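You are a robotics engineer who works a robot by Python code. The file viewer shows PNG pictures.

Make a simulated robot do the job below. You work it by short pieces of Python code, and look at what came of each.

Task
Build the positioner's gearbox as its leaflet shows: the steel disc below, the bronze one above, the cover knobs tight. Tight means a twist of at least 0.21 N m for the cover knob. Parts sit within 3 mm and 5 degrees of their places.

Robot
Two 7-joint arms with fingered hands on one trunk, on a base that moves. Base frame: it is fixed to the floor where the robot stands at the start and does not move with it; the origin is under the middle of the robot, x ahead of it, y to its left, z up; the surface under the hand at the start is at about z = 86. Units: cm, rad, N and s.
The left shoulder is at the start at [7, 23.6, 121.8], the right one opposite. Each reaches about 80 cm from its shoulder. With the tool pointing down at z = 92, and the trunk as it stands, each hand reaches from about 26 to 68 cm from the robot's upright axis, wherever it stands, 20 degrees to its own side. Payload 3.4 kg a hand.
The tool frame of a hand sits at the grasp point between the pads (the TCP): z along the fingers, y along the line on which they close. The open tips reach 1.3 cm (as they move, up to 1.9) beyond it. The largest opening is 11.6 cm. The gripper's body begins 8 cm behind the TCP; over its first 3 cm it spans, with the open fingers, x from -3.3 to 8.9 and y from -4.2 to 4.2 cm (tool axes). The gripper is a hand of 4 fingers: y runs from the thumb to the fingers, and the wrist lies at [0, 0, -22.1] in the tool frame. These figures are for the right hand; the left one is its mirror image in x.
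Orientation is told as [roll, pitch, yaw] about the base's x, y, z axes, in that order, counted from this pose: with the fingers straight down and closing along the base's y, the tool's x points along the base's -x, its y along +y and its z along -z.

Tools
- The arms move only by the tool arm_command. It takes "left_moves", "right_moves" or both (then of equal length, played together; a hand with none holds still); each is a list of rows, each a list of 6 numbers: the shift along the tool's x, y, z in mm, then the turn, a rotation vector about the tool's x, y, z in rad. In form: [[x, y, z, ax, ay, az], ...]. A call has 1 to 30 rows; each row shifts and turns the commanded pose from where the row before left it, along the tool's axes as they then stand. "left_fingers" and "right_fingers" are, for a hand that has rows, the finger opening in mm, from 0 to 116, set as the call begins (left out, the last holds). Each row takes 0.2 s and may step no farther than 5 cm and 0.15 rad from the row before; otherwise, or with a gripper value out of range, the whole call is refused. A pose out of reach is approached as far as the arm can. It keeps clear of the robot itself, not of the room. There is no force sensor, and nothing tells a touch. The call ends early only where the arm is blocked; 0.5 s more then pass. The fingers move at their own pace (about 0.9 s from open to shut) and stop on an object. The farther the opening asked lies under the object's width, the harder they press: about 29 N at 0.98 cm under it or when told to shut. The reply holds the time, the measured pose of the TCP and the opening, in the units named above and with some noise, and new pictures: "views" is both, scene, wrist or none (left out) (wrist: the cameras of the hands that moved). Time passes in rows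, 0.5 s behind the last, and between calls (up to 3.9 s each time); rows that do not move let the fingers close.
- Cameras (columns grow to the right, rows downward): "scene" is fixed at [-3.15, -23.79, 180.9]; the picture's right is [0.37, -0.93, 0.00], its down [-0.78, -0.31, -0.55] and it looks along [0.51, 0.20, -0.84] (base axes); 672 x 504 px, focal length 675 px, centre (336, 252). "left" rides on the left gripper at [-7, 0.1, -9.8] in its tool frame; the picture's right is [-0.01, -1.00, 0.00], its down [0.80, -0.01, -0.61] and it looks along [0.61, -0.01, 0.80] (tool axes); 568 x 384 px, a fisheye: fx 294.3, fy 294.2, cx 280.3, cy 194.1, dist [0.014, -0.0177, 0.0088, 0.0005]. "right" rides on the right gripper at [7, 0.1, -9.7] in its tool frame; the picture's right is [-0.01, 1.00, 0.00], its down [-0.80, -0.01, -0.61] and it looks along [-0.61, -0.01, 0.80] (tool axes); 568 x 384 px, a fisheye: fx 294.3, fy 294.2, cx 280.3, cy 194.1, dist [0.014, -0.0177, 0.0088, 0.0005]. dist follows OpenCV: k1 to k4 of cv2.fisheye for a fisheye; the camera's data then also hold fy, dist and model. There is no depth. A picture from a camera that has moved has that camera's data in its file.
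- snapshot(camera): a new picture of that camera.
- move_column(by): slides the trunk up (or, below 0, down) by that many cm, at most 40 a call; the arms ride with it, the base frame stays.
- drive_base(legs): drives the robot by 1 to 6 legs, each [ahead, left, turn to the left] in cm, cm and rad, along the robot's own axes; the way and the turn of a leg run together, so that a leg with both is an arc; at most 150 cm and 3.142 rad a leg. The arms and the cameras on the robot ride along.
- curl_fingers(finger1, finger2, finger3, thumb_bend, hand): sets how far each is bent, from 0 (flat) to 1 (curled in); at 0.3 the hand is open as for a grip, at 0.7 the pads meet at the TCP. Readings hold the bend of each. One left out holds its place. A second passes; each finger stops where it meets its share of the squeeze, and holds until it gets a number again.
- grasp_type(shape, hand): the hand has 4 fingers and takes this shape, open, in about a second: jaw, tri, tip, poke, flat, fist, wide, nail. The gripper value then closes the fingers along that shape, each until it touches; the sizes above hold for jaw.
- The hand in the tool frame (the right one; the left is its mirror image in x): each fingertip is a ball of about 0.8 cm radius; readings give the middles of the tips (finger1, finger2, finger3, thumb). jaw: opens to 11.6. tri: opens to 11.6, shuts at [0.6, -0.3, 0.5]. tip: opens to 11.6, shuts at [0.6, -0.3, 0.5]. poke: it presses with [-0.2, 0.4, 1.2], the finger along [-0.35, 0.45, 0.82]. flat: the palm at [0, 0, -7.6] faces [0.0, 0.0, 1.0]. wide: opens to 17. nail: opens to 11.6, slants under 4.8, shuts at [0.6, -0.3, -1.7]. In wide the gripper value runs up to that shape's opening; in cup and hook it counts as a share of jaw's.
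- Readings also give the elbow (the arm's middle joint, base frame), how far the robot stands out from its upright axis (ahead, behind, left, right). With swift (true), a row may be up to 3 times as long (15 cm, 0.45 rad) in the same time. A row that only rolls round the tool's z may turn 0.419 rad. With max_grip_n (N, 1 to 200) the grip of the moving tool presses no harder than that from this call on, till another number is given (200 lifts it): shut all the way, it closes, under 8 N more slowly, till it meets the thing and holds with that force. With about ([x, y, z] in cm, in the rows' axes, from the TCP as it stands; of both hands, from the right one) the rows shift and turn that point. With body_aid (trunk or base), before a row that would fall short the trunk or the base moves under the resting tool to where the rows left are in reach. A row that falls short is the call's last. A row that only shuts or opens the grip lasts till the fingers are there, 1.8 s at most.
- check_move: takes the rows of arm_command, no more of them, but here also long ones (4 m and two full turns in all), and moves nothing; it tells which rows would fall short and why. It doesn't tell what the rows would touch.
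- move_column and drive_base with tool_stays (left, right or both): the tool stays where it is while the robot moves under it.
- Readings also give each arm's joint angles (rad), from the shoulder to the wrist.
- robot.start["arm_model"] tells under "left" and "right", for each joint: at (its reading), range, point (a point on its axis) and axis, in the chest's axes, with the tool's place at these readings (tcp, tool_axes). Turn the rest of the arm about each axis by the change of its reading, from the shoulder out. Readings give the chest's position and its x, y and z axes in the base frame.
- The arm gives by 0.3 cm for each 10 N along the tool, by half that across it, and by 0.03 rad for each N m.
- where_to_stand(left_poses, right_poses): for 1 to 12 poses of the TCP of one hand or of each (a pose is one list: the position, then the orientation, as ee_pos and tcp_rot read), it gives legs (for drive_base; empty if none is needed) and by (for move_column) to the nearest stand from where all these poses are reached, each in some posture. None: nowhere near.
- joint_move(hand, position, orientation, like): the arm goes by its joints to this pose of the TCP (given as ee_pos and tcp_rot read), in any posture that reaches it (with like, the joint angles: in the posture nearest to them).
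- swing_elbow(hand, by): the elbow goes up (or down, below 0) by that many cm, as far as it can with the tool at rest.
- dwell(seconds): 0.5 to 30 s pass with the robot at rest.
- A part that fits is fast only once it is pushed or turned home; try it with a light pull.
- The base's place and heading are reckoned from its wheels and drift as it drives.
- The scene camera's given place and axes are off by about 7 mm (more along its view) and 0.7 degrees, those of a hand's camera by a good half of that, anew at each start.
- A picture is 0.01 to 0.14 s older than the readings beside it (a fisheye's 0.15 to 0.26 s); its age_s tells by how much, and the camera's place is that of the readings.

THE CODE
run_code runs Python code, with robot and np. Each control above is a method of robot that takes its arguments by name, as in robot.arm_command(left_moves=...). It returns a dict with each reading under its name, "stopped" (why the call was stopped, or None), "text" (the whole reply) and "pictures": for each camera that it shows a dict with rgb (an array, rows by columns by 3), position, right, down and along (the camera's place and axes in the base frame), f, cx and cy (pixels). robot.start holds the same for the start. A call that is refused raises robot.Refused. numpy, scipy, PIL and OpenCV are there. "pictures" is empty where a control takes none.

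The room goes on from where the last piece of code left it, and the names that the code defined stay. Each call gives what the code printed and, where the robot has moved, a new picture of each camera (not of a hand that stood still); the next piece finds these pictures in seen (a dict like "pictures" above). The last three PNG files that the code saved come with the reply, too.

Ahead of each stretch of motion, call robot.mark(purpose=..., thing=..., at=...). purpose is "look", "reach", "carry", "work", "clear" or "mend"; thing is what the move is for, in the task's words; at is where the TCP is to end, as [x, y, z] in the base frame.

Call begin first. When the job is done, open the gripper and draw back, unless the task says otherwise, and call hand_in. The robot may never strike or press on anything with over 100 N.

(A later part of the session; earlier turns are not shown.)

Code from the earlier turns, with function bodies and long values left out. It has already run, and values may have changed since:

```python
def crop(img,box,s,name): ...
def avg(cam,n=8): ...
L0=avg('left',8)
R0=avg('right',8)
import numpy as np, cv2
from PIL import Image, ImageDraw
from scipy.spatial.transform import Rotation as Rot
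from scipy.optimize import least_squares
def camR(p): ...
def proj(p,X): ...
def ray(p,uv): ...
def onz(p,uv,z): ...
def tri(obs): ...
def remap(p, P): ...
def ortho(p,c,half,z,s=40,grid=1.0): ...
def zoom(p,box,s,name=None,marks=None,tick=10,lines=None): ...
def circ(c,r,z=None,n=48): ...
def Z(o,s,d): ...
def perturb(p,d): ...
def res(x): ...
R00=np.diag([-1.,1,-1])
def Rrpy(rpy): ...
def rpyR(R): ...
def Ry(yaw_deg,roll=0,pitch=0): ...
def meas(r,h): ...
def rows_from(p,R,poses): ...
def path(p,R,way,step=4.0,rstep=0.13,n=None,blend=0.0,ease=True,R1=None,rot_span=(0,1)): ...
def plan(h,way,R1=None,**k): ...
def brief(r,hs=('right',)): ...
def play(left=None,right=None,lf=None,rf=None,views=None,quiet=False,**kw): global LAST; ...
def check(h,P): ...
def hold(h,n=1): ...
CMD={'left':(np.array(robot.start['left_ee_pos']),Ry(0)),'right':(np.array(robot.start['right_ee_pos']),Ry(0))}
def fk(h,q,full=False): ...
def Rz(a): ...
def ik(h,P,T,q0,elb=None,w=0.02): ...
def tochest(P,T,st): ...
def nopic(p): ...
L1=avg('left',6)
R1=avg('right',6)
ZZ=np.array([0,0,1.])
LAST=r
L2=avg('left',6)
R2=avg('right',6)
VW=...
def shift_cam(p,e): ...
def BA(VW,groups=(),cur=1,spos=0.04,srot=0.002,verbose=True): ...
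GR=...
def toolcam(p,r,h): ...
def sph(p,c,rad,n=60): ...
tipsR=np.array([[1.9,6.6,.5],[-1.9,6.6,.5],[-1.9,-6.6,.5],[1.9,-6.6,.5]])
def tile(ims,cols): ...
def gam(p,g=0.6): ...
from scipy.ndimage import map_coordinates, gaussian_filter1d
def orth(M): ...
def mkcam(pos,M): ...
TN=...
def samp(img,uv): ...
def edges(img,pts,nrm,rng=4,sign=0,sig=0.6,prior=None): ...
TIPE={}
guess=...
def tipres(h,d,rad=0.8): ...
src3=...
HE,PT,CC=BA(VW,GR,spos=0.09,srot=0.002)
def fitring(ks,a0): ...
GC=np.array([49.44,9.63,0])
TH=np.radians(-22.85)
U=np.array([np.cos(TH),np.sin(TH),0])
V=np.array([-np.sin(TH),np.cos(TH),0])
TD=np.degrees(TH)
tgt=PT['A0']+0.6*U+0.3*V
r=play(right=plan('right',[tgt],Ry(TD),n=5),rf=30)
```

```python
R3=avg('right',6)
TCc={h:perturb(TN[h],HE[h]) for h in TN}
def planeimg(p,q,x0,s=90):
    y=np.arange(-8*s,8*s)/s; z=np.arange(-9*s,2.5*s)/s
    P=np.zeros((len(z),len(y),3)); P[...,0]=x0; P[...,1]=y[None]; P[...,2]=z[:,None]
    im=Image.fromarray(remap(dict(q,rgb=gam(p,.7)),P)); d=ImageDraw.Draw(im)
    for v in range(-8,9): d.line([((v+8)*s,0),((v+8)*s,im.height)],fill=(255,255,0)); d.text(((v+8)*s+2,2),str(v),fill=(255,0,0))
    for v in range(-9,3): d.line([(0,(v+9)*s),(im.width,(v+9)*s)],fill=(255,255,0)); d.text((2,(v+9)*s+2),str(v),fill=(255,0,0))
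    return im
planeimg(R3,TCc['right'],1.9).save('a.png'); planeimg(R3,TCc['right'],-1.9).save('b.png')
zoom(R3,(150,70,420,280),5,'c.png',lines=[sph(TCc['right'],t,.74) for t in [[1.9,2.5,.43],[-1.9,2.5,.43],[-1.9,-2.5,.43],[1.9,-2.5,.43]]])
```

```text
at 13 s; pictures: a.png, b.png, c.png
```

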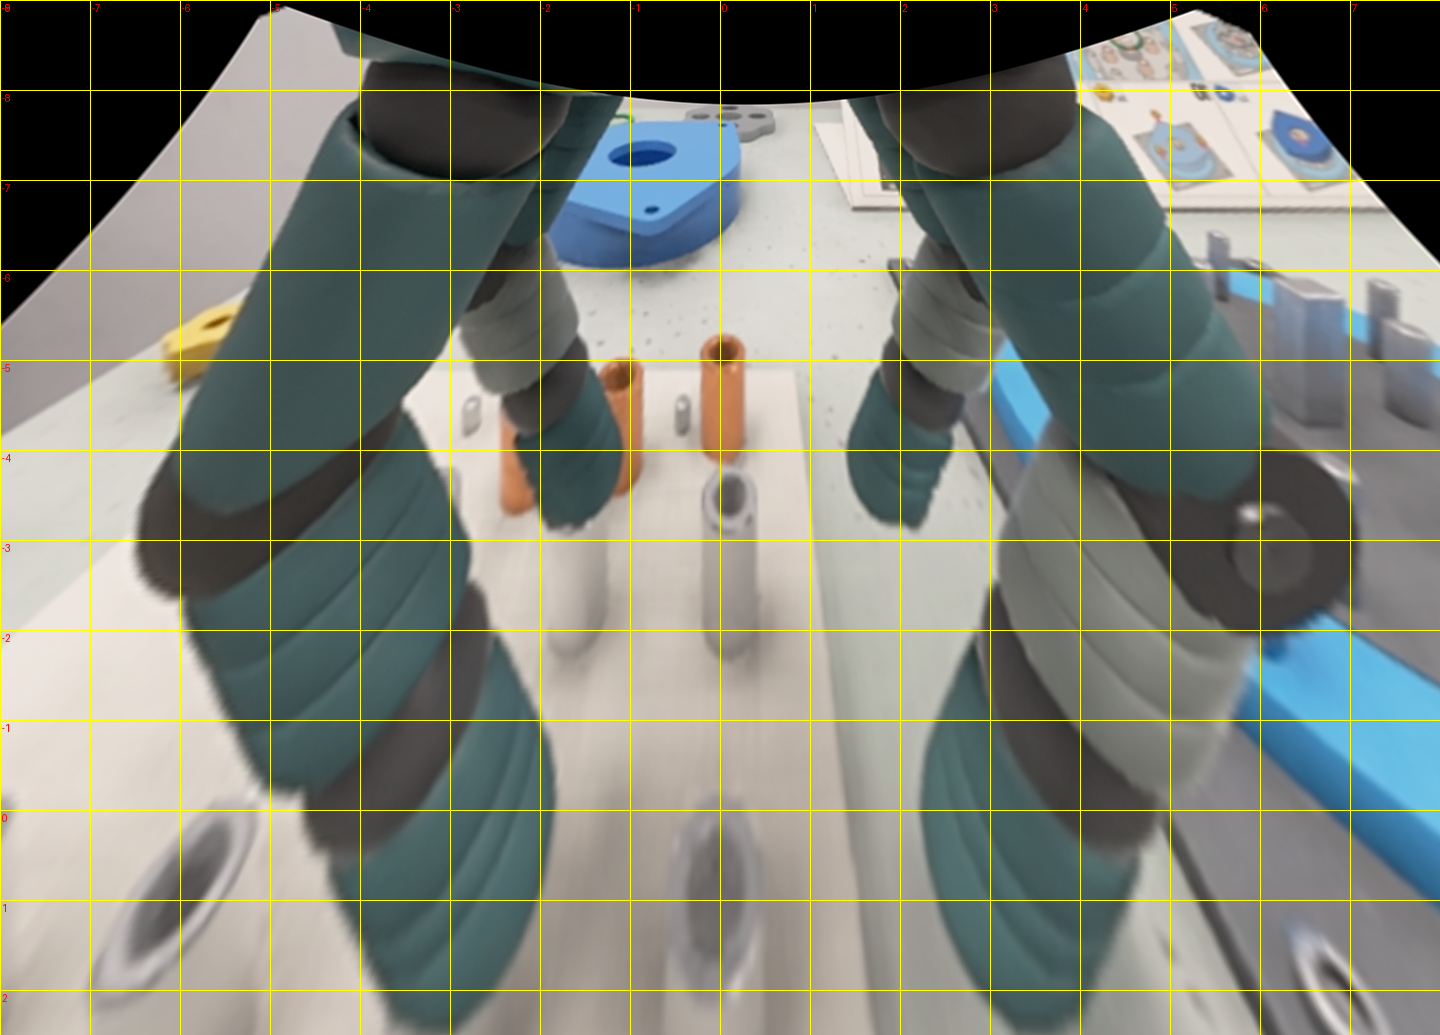

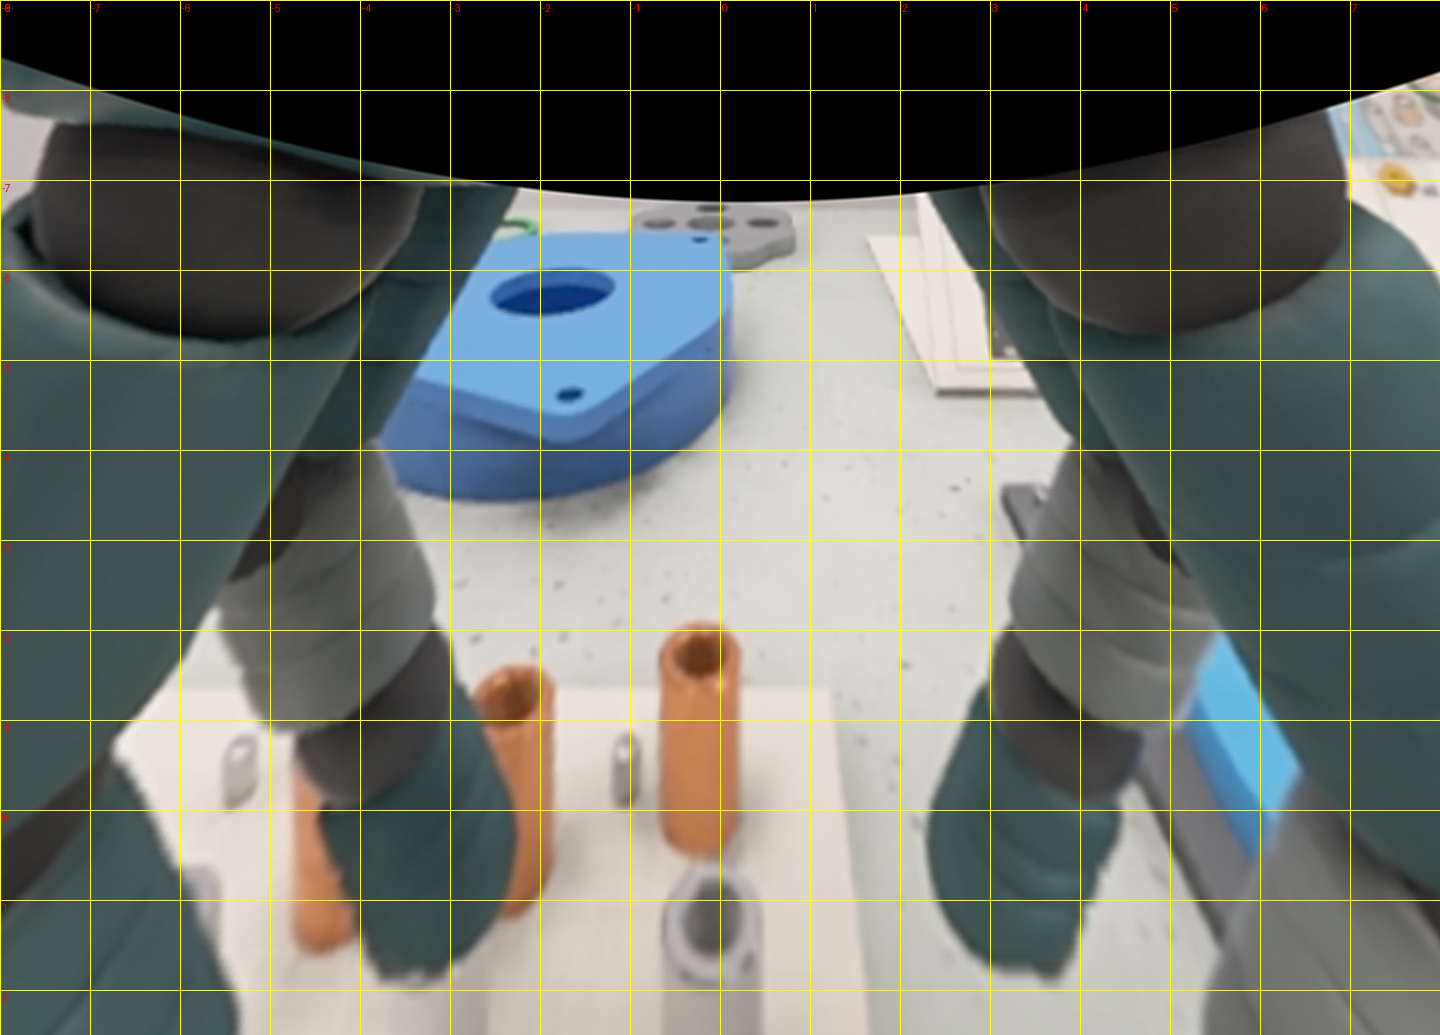

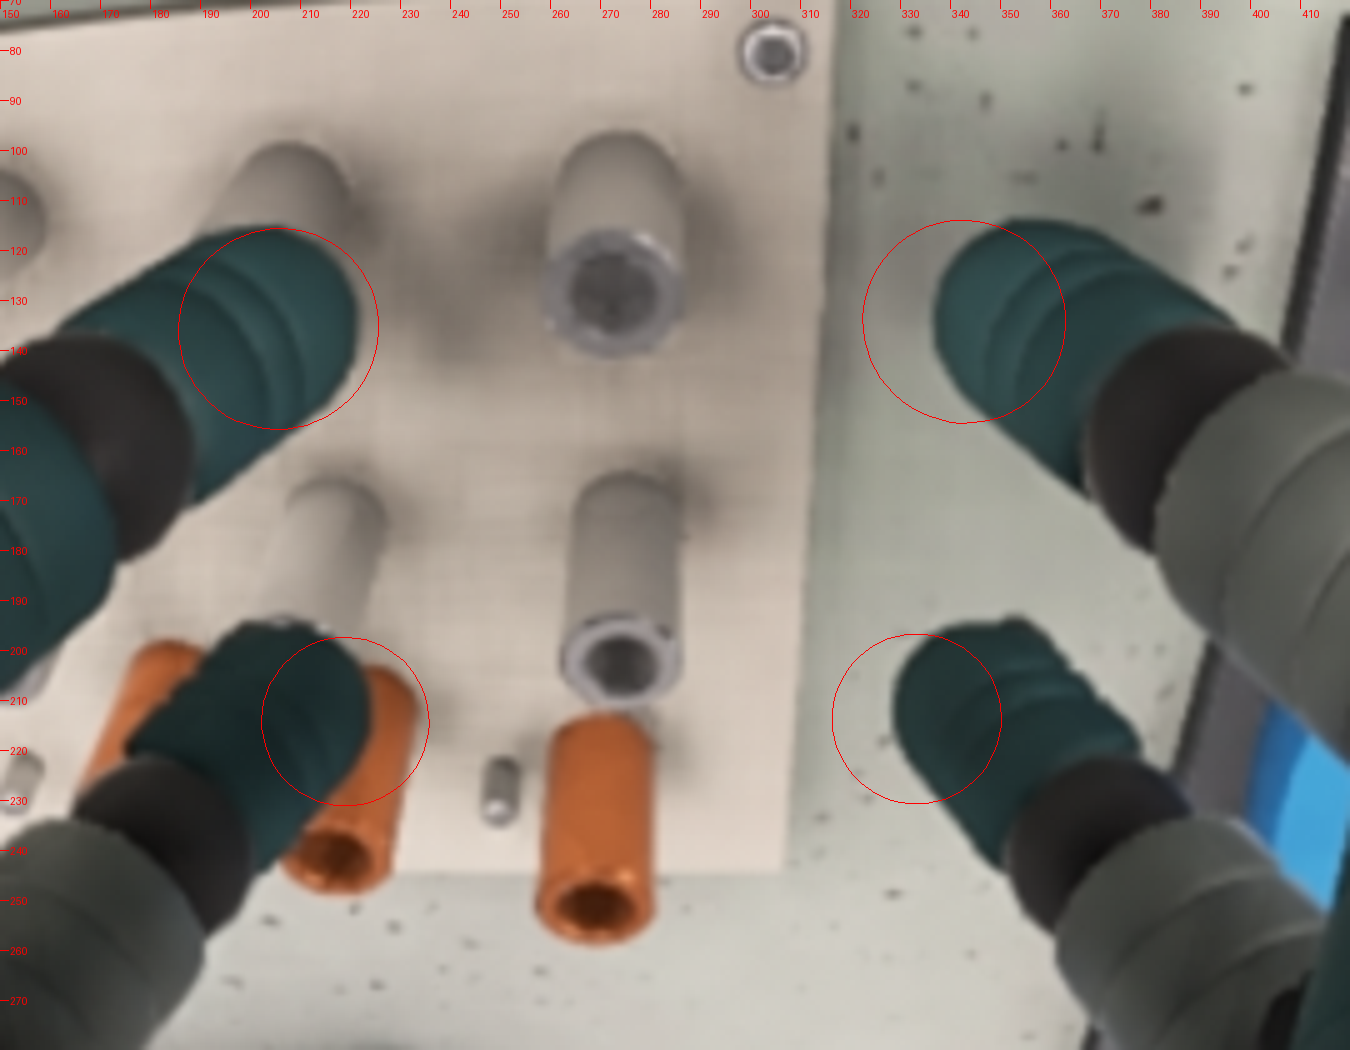

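```python
src4=r'''
def finger_pts(y,side,x,zt=0.45):
    B=np.array([2.75,-8.1]); T=np.array([y,zt]); L1,L2=5.5,4.26; d=np.linalg.norm(T-B)
    a=np.arccos(np.clip((L1**2+d*d-L2**2)/(2*L1*d),-1,1))+np.arctan2(*(T-B)); Pp=B+L1*np.array([np.sin(a),np.cos(a)])
    S=[(T+(Pp-T)*t,0.8+0.4*t) for t in np.linspace(0,1,9)]+[(Pp+(B-Pp)*t,1.25) for t in np.linspace(.2,1,5)]
    return np.array([[x,side*p[0],p[1],r] for p,r in S])
def hand_sph(y1,y2,camx=1):
    S=[finger_pts(y1,s,1.9*camx) for s in(1,-1)]+[finger_pts(y2,s,-1.9*camx) for s in(1,-1)]
    S.append(np.array([[7.5*camx,0,-10.3,2.4],[0,0,-11,4.5]])); return np.concatenate(S)
def clear(S,P,R,obs):
    W=P+S[:,:3]@R.T; o=np.array(obs)  # x,y,r,top
    dh=np.linalg.norm(W[:,None,:2]-o[None,:,:2],axis=-1)-o[None,:,2]; dz=W[:,None,2]-o[None,:,3]
    d=np.where((dh>0)&(dz>0),np.hypot(dh,dz),np.maximum(dh,dz))-S[:,3:4]; return d.min()
def Rt(yaw,tilt,h='right'):
    # yaw: degrees from the table's u axis; tilt: camera side down
    return Rz(np.radians(yaw)+TH)@Rot.from_euler('y',np.radians(-tilt if h=='right' else tilt)).as_matrix()@R00
def G(r,a,z=0): return GC+r*(np.cos(np.radians(a))*U+np.sin(np.radians(a))*V)+z*ZZ
'''
exec(src4)
PIN=np.array([1.9,0,0.45])
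print((Rt(0,27)@PIN).round(2),(Rt(0,27)@[-1.9,0,.45]).round(2),(Rt(0,27)@[7,0,-9.7]).round(2))
def gobs(rollers=(),bushes=(),skip=None):
    o=[]
    for i in range(9):
        if skip!=('P',i): o.append([*G(6.21,40*i)[:2],.7 if i in rollers else .33,91.25 if i in rollers else 91.07])
    for i in range(4):
        if skip!=('O',i): o.append([*G(3.4,90*i)[:2],.78 if i in bushes else .43,91.25 if i in bushes else 91.07])
    for i in range(3): o+= [[*G(8.6,120*i)[:2],.75,91.4],[*G(8.6,120*i)[:2],.4,92.8]]
    o+=[[*G(.35,90)[:2],.55,92.5],[*G(.35,270)[:2],.55,92.5]]
    return o
def tobs(left): return [[*PT[k][:2],.7 if k[0]!='U' else .78,89.9] for k in left]+[[0,0,1,1]]
yaws=np.arange(-90,91,10); print(' '*6,' '.join('%5d'%y for y in yaws))
def row(name,pt,obs,tilt,y1=2.0):
    out=[]
    for yw in yaws:
        R=Rt(yw,tilt); P=pt-R@PIN
        out.append(min(clear(hand_sph(y1,y1),P,R,obs),clear(hand_sph(1.5,.8),P,R,obs)))
    print('%-6s'%name,' '.join('%5.2f'%min(c,2) for c in out))
for tilt in(28,):
    left=['A0','A1','A2','A3','A4','B0','B1','B2','B3','U0','U1','U2','U3']
    for k in list(left):
        left.remove(k); row(k,PT[k]-0.6*ZZ,tobs(left),tilt)
    for i in range(9): row('P%d'%i,G(6.21,40*i,91.2-.6+.3),gobs(range(9),skip=('P',i)),tilt)
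    for i in range(4): row('O%d'%i,G(3.4,90*i,91.2-.6+.3),gobs(range(9),range(4),skip=('O',i)),tilt,2.05)
```

```text
[-1.37  0.58 -1.26] [ 1.75 -0.74  0.46] [-9.81  4.13  5.46]
         -90   -80   -70   -60   -50   -40   -30   -20   -10     0    10    20    30    40    50    60    70    80    90
A0      0.10  0.35  0.35  0.35  0.35  0.37  0.35  0.35 -0.06 -0.37 -0.46 -0.41 -0.14  0.27  0.61  0.88  0.85  0.43  0.10
A1      0.11  0.35  0.35  0.35  0.35  0.37  0.35  0.34 -0.06 -0.37 -0.46 -0.41 -0.14  0.27  0.62  0.87  0.84  0.44  0.11
A2      0.10  0.35  0.35  0.35  0.35  0.37  0.35  0.33 -0.08 -0.38 -0.47 -0.42 -0.15  0.26  0.61  0.87  0.84  0.45  0.11
A3      0.11  0.35  0.35  0.35  0.35  0.37  0.35  0.36 -0.05 -0.36 -0.46 -0.41 -0.14  0.27  0.62  1.04  0.89  0.44  0.11
A4      1.45  1.04  0.84  0.87  1.10  1.52  2.00  1.70  1.36  1.05  0.93  1.08  1.31  1.47  1.31  1.09  0.93  1.04  1.34
B0     -0.06  0.35  0.35  0.35  0.35  0.35  0.35  0.35 -0.06 -0.36 -0.46 -0.42 -0.14  0.27  0.17  0.20  0.27 -0.13 -0.35
B1     -0.79 -0.62 -0.21  0.16  0.35  0.35  0.35  0.33 -0.08 -0.38 -0.47 -0.42 -0.15 -0.23 -0.44 -0.46 -0.33 -0.59 -0.79
B2     -0.79 -0.93 -0.97 -0.73 -0.37 -0.02  0.31  0.34 -0.07 -0.37 -0.46 -0.42 -0.15  0.27  0.36  0.38  0.39  0.05 -0.29
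B3      0.75  0.42  0.35  0.36  0.42  0.50  0.46  0.43  0.35  0.35  0.50  0.78  0.67  0.62  0.25  0.02 -0.02  0.14  0.51
U0      0.38  0.38  0.38  0.41  0.59  0.23 -0.20 -0.58 -0.75 -0.72 -0.44 -0.12  0.28  0.71  1.14  1.57  1.96  1.93  1.53
U1      0.38  0.38  0.41  0.45  0.27 -0.08 -0.40 -0.77 -1.08 -1.08 -0.89 -0.69 -0.33  0.03  0.43  0.80  1.16  1.49  1.29
U2      2.00  2.00  2.00  2.00  2.00  2.00  2.00  2.00  2.00  2.00  2.00  2.00  1.96  2.00  2.00  2.00  2.00  2.00  2.00
U3      2.00  2.00  2.00  2.00  2.00  2.00  2.00  2.00  2.00  2.00  2.00  2.00  2.00  2.00  2.00  2.00  2.00  2.00  2.00
P0     -1.16 -1.00 -0.70 -0.35 -0.00  0.05 -0.11 -0.22 -0.13  0.04 -0.13 -0.22 -0.11  0.05 -0.00 -0.35 -0.70 -1.00 -1.16
P1      0.30  0.41  0.53  0.64  0.64  0.28  0.27  0.42  0.26  0.32  0.37  0.09 -0.03  0.04 -0.03 -0.19 -0.04  0.47  0.68
P2     -0.16 -0.11 -0.03  0.04  0.27 -0.05 -0.39 -0.58 -0.54 -0.28  0.02  0.36  0.71  0.47 -0.04 -0.19 -0.03  0.04 -0.03
P3     -0.03  0.09  0.37  0.73  0.37  0.09 -0.03 -0.03 -0.39 -0.67 -0.98 -1.13 -1.16 -1.00 -0.70 -0.35 -0.07  0.05 -0.11
P4      0.72  0.64  0.30  0.04 -0.03 -0.11 -0.16  0.25  0.37  0.09 -0.03  0.04  0.18 -0.14 -0.32 -0.31 -0.19  0.12  0.31
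P5      0.31  0.12 -0.19 -0.31 -0.32 -0.14  0.18  0.04 -0.03  0.09  0.37  0.25 -0.16 -0.11 -0.03  0.04  0.30  0.64  0.72
P6     -0.11  0.05 -0.07 -0.35 -0.70 -1.00 -1.16 -1.13 -0.98 -0.67 -0.39 -0.03 -0.03  0.09  0.37  0.73  0.37  0.09 -0.03
P7     -0.03  0.04 -0.03 -0.19 -0.04  0.47  0.71  0.36  0.02 -0.28 -0.54 -0.58 -0.39 -0.05  0.27  0.04 -0.03 -0.11 -0.16
P8      0.68  0.47 -0.04 -0.19 -0.03  0.04 -0.03  0.09  0.37  0.32  0.26  0.42  0.27  0.28  0.64  0.64  0.53  0.41  0.30
O0     -1.10 -1.11 -1.12 -0.91 -0.53  0.03 -0.06  0.02  0.27  0.63  0.27  0.02 -0.06  0.03 -0.53 -0.91 -1.12 -1.11 -1.10
O1     -0.44 -0.62 -0.62 -0.62 -0.61 -0.72 -0.83 -0.83 -0.62 -0.92 -1.43 -1.16 -0.76 -0.35 -0.43 -0.32 -0.01  0.36  0.63
O2     -1.10 -0.57 -0.07 -0.41 -0.65 -0.68 -0.61 -0.62 -0.62 -0.62 -0.62 -0.62 -0.61 -0.68 -0.65 -0.41 -0.07 -0.57 -1.10
O3      0.63  0.36 -0.01 -0.32 -0.43 -0.35 -0.76 -1.16 -1.43 -0.92 -0.62 -0.83 -0.83 -0.72 -0.61 -0.62 -0.62 -0.62 -0.44
at 13 s; pictures: none, as the robot has not moved
```

```python
print(' '*6,' '.join('%5d'%y for y in yaws))
for tilt in(36,):
    left=['A0','A1','A2','A3','A4','B0','B1','B2','B3','U0','U1','U2','U3']
    for k in list(left):
        left.remove(k); row(k,PT[k]-0.55*ZZ,tobs(left),tilt,1.9)
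    for i in range(9): row('P%d'%i,G(6.21,40*i,91.2-.55+.4),gobs(range(9),skip=('P',i)),tilt,1.85)
    for i in range(4): row('O%d'%i,G(3.4,90*i,91.2-.55+.4),gobs(range(9),range(4),skip=('O',i)),tilt,1.9)
def ikc(h,P,R,q,dz=0,r=None):
    r=r or LAST; A=np.array(r['chest axes']).T; c=np.array(r['chest position'])+[0,0,dz]
    return ik(h,A.T@(P-c),A.T@R,q)
for dz in(0,7):
  print('dz',dz)
  for nm,pt,yw in(('A0',PT['A0']+6*ZZ,-35),('A0',PT['A0']+6*ZZ,55),('A2',PT['A2']+6*ZZ,-35),('A2',PT['A2']+6*ZZ,55),('A2',PT['A2'],-35),('B1',PT['B1'],-35),('P1',G(6.2,40,91),-50),('P1',G(6.2,40,91),0),('P3',G(6.2,120,91),-60),('P4',G(6.2,160,91),-10),('P6',G(6.2,240,91),60),('O1',G(3.4,90,91),90),('O3',G(3.4,270,91),-90),('O0',G(3.4,0,91),0)):
    R=Rt(yw,36); q,e,m=ikc('right',pt-R@PIN,R,np.array([1.3,.96,-1.48,2.1,1.37,-1.5,-.4]),dz)
    print(nm,yw,q.round(2),round(e,3),m.min().round(2),m.argmin()+1,fk('right',q,True)[2][3].round(0))
```

```text
-90   -80   -70   -60   -50   -40   -30   -20   -10     0    10    20    30    40    50    60    70    80    90
A0      0.20  0.58  0.85  0.85  0.85  0.89  0.86  0.48  0.07 -0.30 -0.49 -0.48 -0.26  0.08  0.50  0.84  0.70  0.57  0.19
A1      0.20  0.59  0.69  0.82  0.85  0.89  0.85  0.47  0.07 -0.30 -0.48 -0.47 -0.26  0.08  0.50  0.83  0.69  0.58  0.20
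A2      0.20  0.58  0.69  0.83  0.85  0.89  0.84  0.45  0.05 -0.31 -0.49 -0.48 -0.27  0.07  0.49  0.83  0.69  0.59  0.21
A3      0.20  0.59  0.68  0.83  0.85  0.89  0.86  0.48  0.08 -0.29 -0.48 -0.47 -0.26  0.08  0.50  0.98  1.04  0.58  0.20
A4      1.13  0.80  0.69  0.83  1.19  1.67  2.00  2.00  1.82  1.56  1.49  1.62  1.83  1.97  1.83  1.63  1.49  1.55  1.80
B0      0.06  0.48  0.85  0.85  0.85  0.85  0.85  0.48  0.08 -0.30 -0.48 -0.48 -0.26  0.08  0.17  0.13  0.25 -0.02 -0.31
B1     -0.81 -0.50 -0.12  0.20  0.51  0.84  0.84  0.46  0.05 -0.31 -0.49 -0.48 -0.27 -0.13 -0.42 -0.50 -0.42 -0.47 -0.80
B2     -0.81 -0.87 -0.87 -0.64 -0.29  0.02  0.33  0.47  0.06 -0.30 -0.49 -0.48 -0.27  0.07  0.49  0.73  0.40  0.08 -0.21
B3      1.17  0.94  0.87  0.59  0.49  0.58  0.89  0.99  0.88  0.88  0.99  1.28  1.21  0.76  0.36  0.03 -0.08  0.01  0.30
U0      0.88  0.88  0.88  0.88  0.63  0.31 -0.07 -0.46 -0.70 -0.71 -0.49 -0.26  0.11  0.54  1.00  1.44  1.87  1.83  1.40
U1      0.88  0.88  0.87  0.61  0.28 -0.05 -0.35 -0.68 -0.99 -1.07 -0.89 -0.77 -0.44 -0.10  0.30  0.72  1.09  1.43  1.21
U2      2.00  2.00  2.00  2.00  2.00  2.00  2.00  2.00  2.00  2.00  2.00  1.89  1.73  1.85  2.00  2.00  2.00  2.00  2.00
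U3      2.00  2.00  2.00  2.00  2.00  2.00  2.00  2.00  2.00  2.00  2.00  2.00  2.00  2.00  2.00  2.00  2.00  2.00  2.00
P0     -1.01 -0.90 -0.64 -0.33 -0.01  0.20  0.03 -0.15 -0.16  0.01 -0.16 -0.15  0.03  0.20 -0.01 -0.33 -0.64 -0.90 -1.01
P1      0.27  0.56  0.71  0.72  0.84  0.34  0.15  0.30  0.39  0.37  0.52  0.25  0.08  0.09  0.08 -0.17 -0.23  0.11  0.50
P2     -0.09 -0.26  0.00  0.09  0.27  0.07 -0.22 -0.39 -0.39 -0.22 -0.00  0.19  0.61  0.11 -0.23 -0.17  0.08  0.09  0.08
P3      0.08  0.25  0.55  0.91  0.55  0.25  0.08 -0.09 -0.42 -0.69 -1.05 -1.12 -1.01 -0.90 -0.64 -0.33 -0.01  0.14  0.03
P4      0.95  0.56  0.27  0.09  0.00 -0.26 -0.09  0.48  0.55  0.25  0.08  0.09  0.27  0.04 -0.14 -0.20 -0.13  0.12  0.28
P5      0.28  0.12 -0.13 -0.20 -0.14  0.04  0.27  0.09  0.08  0.25  0.55  0.48 -0.09 -0.26  0.00  0.09  0.27  0.56  0.95
P6      0.03  0.14 -0.01 -0.33 -0.64 -0.90 -1.01 -1.12 -1.05 -0.69 -0.42 -0.09  0.08  0.25  0.55  0.91  0.55  0.25  0.08
P7      0.08  0.09  0.08 -0.17 -0.23  0.11  0.61  0.19 -0.00 -0.22 -0.39 -0.39 -0.22  0.07  0.27  0.09  0.00 -0.26 -0.09
P8      0.50  0.11 -0.23 -0.17  0.08  0.09  0.08  0.25  0.52  0.37  0.39  0.30  0.15  0.34  0.84  0.72  0.71  0.56  0.27
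O0     -0.89 -1.13 -1.10 -1.10 -0.72 -0.17  0.03  0.18  0.46  0.81  0.46  0.18  0.03 -0.17 -0.72 -1.10 -1.10 -1.13 -0.89
O1      0.02 -0.02 -0.02 -0.11 -0.38 -0.63 -0.71 -0.70 -0.47 -0.75 -1.26 -1.19 -0.94 -0.41 -0.28 -0.14  0.17  0.48  0.82
O2     -0.89 -0.39  0.07 -0.25 -0.48 -0.52 -0.42 -0.27 -0.02 -0.02 -0.02 -0.27 -0.42 -0.52 -0.48 -0.25  0.07 -0.39 -0.89
O3      0.82  0.48  0.17 -0.14 -0.28 -0.41 -0.94 -1.19 -1.26 -0.75 -0.47 -0.70 -0.71 -0.63 -0.38 -0.11 -0.02 -0.02  0.02
dz 0
A0 -35 [ 1.79  0.74 -2.04  2.39  0.99 -1.67  0.74] 0.001 0.12 4 [ 28. -40.   4.]
A0 55 [ 0.77  1.44 -1.01  2.39  1.35 -0.87 -1.59] 0.001 0.12 4 [ 12. -50.  -3.]
A2 -35 [ 1.43  1.17 -1.73  2.49  0.75 -1.71  0.38] 0.0 0.02 4 [ 20. -48.  -2.]
A2 55 [ 0.75  1.7  -1.03  2.31  1.71 -0.73 -2.  ] 0.0 0.2 4 [  7. -51.   2.]
A2 -35 [ 1.07  1.14 -1.59  2.41  0.5  -1.66  0.37] 0.0 0.11 4 [ 19. -47.  -7.]
B1 -35 [ 1.31  0.92 -1.76  2.21  0.64 -1.64  0.44] 0.0 0.3 4 [ 25. -44.  -5.]
P1 -50 [ 1.35 -0.3  -1.72  0.88  0.93 -1.71  0.53] 0.0 0.1 2 [ 31. -13.  -6.]
P1 0 [ 1.28  0.13 -1.63  1.53  0.67 -1.42 -0.05] 0.0 0.53 2 [ 33. -24.  -8.]
P3 -60 [ 1.44 -0.34 -1.86  1.07  1.21 -1.82  0.91] 0.0 0.06 2 [ 31. -12.  -4.]
P4 -10 [ 1.52  0.09 -1.91  1.87  0.87 -1.57  0.52] 0.0 0.44 6 [ 34. -23.  -2.]
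P6 60 [ 0.97  0.82 -1.31  2.07  1.03 -0.99 -1.38] 0.001 0.45 4 [ 24. -42. -11.]
O1 90 [ 1.2   0.46 -1.47  1.56  1.57 -0.97 -2.13] 0.002 0.86 2 [ 31. -33.  -9.]
O3 -90 [ 1.51 -0.19 -1.94  0.99  1.49 -1.84  1.17] 0.0 0.17 6 [ 33. -16.  -3.]
O0 0 [ 1.3   0.28 -1.66  1.71  0.67 -1.42 -0.01] 0.0 0.58 6 [ 33. -28.  -7.]
dz 7
A0 -35 [ 1.44  0.75 -1.97  2.29  0.69 -1.7   0.71] 0.0 0.22 4 [ 28. -40.  -4.]
A0 55 [ 0.55  1.36 -1.02  2.3   1.15 -0.75 -1.61] 0.0 0.22 4 [ 12. -50.  -6.]
A2 -35 [ 1.01  1.13 -1.56  2.39  0.47 -1.65  0.37] 0.0 0.13 4 [ 19. -47.  -7.]
A2 55 [ 0.31  1.6  -0.82  2.22  1.55 -0.58 -2.01] 0.0 0.3 4 [  9. -51.  -1.]
A2 -35 [ 0.69  1.06 -1.41  2.25  0.27 -1.58  0.33] 0.001 0.26 4 [ 17. -46. -12.]
B1 -35 [ 0.92  0.87 -1.55  2.07  0.38 -1.59  0.36] 0.0 0.41 6 [ 22. -43. -12.]
P1 -50 [ 1.1  -0.38 -1.58  0.66  0.6  -1.62  0.45] 0.001 0.02 2 [ 28. -11. -11.]
P1 0 [ 0.99  0.1  -1.5   1.4   0.39 -1.37 -0.17] 0.0 0.5 2 [ 30. -23. -15.]
P3 -60 [ 1.14 -0.37 -1.75  0.9   0.85 -1.8   0.83] 0.001 0.04 2 [ 29. -11. -11.]
P4 -10 [ 1.15  0.13 -1.81  1.75  0.53 -1.61  0.38] 0.0 0.39 6 [ 31. -24. -12.]
P6 60 [ 0.74  0.76 -1.25  1.94  0.89 -0.91 -1.49] 0.0 0.57 4 [ 22. -40. -15.]
O1 90 [ 0.95  0.39 -1.33  1.44  1.4  -0.98 -2.26] 0.0 0.74 7 [ 29. -31. -15.]
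O3 -90 [ 1.25 -0.23 -1.83  0.79  1.2  -1.81  1.11] 0.0 0.17 2 [ 31. -15.  -9.]
O0 0 [ 0.96  0.26 -1.49  1.59  0.37 -1.4  -0.15] 0.0 0.61 6 [ 29. -28. -15.]
at 13 s; pictures: none, as the robot has not moved
```

```python
src5=r'''
def sil(p,a,b,r,n=8,t0=0.1,t1=0.9):
    """the two outline edges of a cylinder from a to b, as 3D polylines"""
    a=np.asarray(a,float); b=np.asarray(b,float); ax=(b-a)/np.linalg.norm(b-a); v=np.asarray(p['position'])-a; v=v-ax*(v@ax); L=np.linalg.norm(v); v/=L
    w=np.cross(ax,v); c=r/L; s=np.sqrt(1-c*c); t=np.linspace(t0,t1,n)[:,None]
    return [a+(b-a)*t+r*(c*v+sg*s*w) for sg in(1,-1)]
def arc(p,c,ax,r,a0,a1,n=12):
    """arc of a circle; angle 0 points to the camera"""
    ax=np.asarray(ax,float); ax=ax/np.linalg.norm(ax); v=np.asarray(p['position'])-c; v=v-ax*(v@ax); v/=np.linalg.norm(v); w=np.cross(ax,v)
    a=np.radians(np.linspace(a0,a1,n))[:,None]; return c+r*(np.cos(a)*v+np.sin(a)*w)
def pn(p,C):
    uv=proj(p,C); t=np.gradient(uv,axis=0); t/=np.linalg.norm(t,axis=1,keepdims=True)+1e-12
    return uv,np.c_[t[:,1],-t[:,0]]
def fingermask(p,dil=3):
    f=cv2.GaussianBlur(np.asarray(p['rgb']).astype(np.float32),(0,0),1); R,Gc,B=f[...,0],f[...,1],f[...,2]
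    m=((Gc-R>9)&(np.abs(B-Gc)<14)&(Gc<120)).astype(np.uint8); m=cv2.morphologyEx(m,cv2.MORPH_OPEN,np.ones((5,5),np.uint8))
    return cv2.dilate(m,np.ones((2*dil+1,2*dil+1),np.uint8))>0
def chan(p,kind):
    f=np.asarray(p.get('rgbf',p['rgb']),np.float32)
    if kind=='blue': return f[...,2]-f[...,0]
    if kind=='red': return f[...,0]-f[...,2]
    if kind=='green': return f[...,1]-(f[...,0]+f[...,2])/2
    if kind=='grey': return f.mean(-1)
    return f
def efit(x0,model,prior,rngs=(5,3,1.5),s=0.35,ret=False):
    """model(x) -> list of (picture, camera, curve3D, channel, sign, min gradient)"""
    x=np.array(x0,float); cache={}
    for rng in rngs:
        M=model(x); E=[]
        for pic,cam,C,kind,sign,gmin in M:
            key=(id(pic),kind)
            if key not in cache: cache[key]=chan(pic,kind)
            if (id(pic),'m') not in cache: cache[(id(pic),'m')]=pic['mask'] if 'mask' in pic else (fingermask(pic) if pic.get('model') else np.zeros(pic['rgb'].shape[:2],bool))
            uv,n=pn(cam,C); e,g,t=edges(cache[key],uv,n,rng,sign,prior=rng*1.2); h,w=pic['rgb'].shape[:2]
            ok=(g>gmin)&(np.abs(t)<=rng)&(uv[:,0]>3)&(uv[:,0]<w-3)&(uv[:,1]>3)&(uv[:,1]<h-3)
            ii=np.clip(uv.astype(int),0,[w-1,h-1]); ok&=~cache[(id(pic),'m')][ii[:,1],ii[:,0]]
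            E.append((e,n,ok))
        def res(x): return np.concatenate([(((proj(m[1],m[2])-e)*n).sum(1)/s)[ok] for m,(e,n,ok) in zip(model(x),E)]+[prior(x)])
        sol=least_squares(res,x,loss='cauchy',f_scale=max(1.2,rng*.8),x_scale='jac',max_nfev=25); x=sol.x
    try: sd=np.sqrt(np.diag(np.linalg.inv(sol.jac.T@sol.jac)))
    except Exception: sd=np.zeros_like(x)
    npx=sum(e[2].sum() for e in E); info=dict(sd=sd,n=int(npx),med=float(np.median(np.abs(sol.fun[:npx]))*s) if npx else -1,E=E,M=model(x))
    return x,info
def showfit(pic,info,box,s,name=None,g=1.0):
    L=[proj(m[1],m[2]) for m in info['M'] if m[0] is pic]; K=[e[0][e[2]] for m,e in zip(info['M'],info['E']) if m[0] is pic]
    im=zoom(gam(pic,g),box,s,lines=L,tick=20); d=ImageDraw.Draw(im)
    for q in (np.concatenate(K)-box[:2])*s: d.ellipse([q[0]-1.5,q[1]-1.5,q[0]+1.5,q[1]+1.5],fill=(255,255,0))
    if name: im.save(name)
    return im
def gb_curves(pic,cam,g,pins=True):
    c=np.array([g['x'],g['y'],0]); u=np.array([np.cos(g['th']),np.sin(g['th']),0]); v=np.array([-u[1],u[0],0]); M=[]
    at=lambda r,a,z: c+r*(np.cos(np.radians(a))*u+np.sin(np.radians(a))*v)+z*ZZ
    M.append((pic,cam,circ(c,g['ri'],g['zf'],90),'blue',0,12))
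    M.append((pic,cam,arc(cam,c+g['zf']*ZZ,ZZ,g['ro'],100,260,50),'blue',0,12))
    M.append((pic,cam,arc(cam,c+g['zf']*ZZ,ZZ,g['ro'],-55,55,30),'grey',0,8))
    for i in range(3):
        for C in sil(cam,at(g['Rp'],120*i,g['zf']),at(g['Rp'],120*i,g['zp']),g['rp'],8,.15,.85): M.append((pic,cam,C,'rgb',0,15))
    if pins:
        for i in range(9):
            if i in g.get('rollers',()): continue
            for C in sil(cam,at(g['R'],40*i,g['zf']),at(g['R'],40*i,91.05),g['r'],4,.1,.5): M.append((pic,cam,C,'rgb',0,8))
        for i in range(4):
            if i in g.get('bushes',()): continue
            for C in sil(cam,at(g['Ro'],90*i,g['zf']),at(g['Ro'],90*i,91.05),g['rr'],4,.1,.5): M.append((pic,cam,C,'rgb',0,8))
    return M
'''
open('fit.py','w').write(src5); exec(src5)
GB=dict(x=49.44,y=9.63,th=TH,ri=6.85,ro=9.85,zf=88.0,Rp=8.6,rp=.72,zp=91.3,R=6.22,r=.32,Ro=3.41,rr=.43)
ks=['x','y','th','ri','ro','zf','Rp','rp','R','r','Ro','rr']
use=[0,1,3,5,6]
def mdl(x):
    g=dict(GB); g.update(zip(ks,x)); return sum([gb_curves(VW[i]['p'],CC[i],g) for i in use],[])
x,info=efit([GB[k] for k in ks],mdl,lambda x:np.zeros(0),rngs=(3,2,1.2))
print(dict(zip(ks,x.round(3))),np.degrees(x[2]),info['sd'].round(3),info['n'],info['med'])
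showfit(L2,info,(160,215,390,384),6.5,'a.png'); showfit(R2,info,(345,55,568,255),6,'b.png'); showfit(L1,info,(300,35,470,190),7,'c.png')
```

```text
{'x': np.float64(49.437), 'y': np.float64(9.615), 'th': np.float64(-0.398), 'ri': np.float64(6.995), 'ro': np.float64(9.799), 'zf': np.float64(88.095), 'Rp': np.float64(8.622), 'rp': np.float64(0.673), 'R': np.float64(6.395), 'r': np.float64(0.593), 'Ro': np.float64(3.412), 'rr': np.float64(0.455)} -22.798066782099486 [0.003 0.003 0.001 0.004 0.004 0.005 0.006 0.004 0.011 0.008 0.008 0.005] 1165 0.18898923175954435
at 13 s; pictures: a.png, b.png, c.png
```

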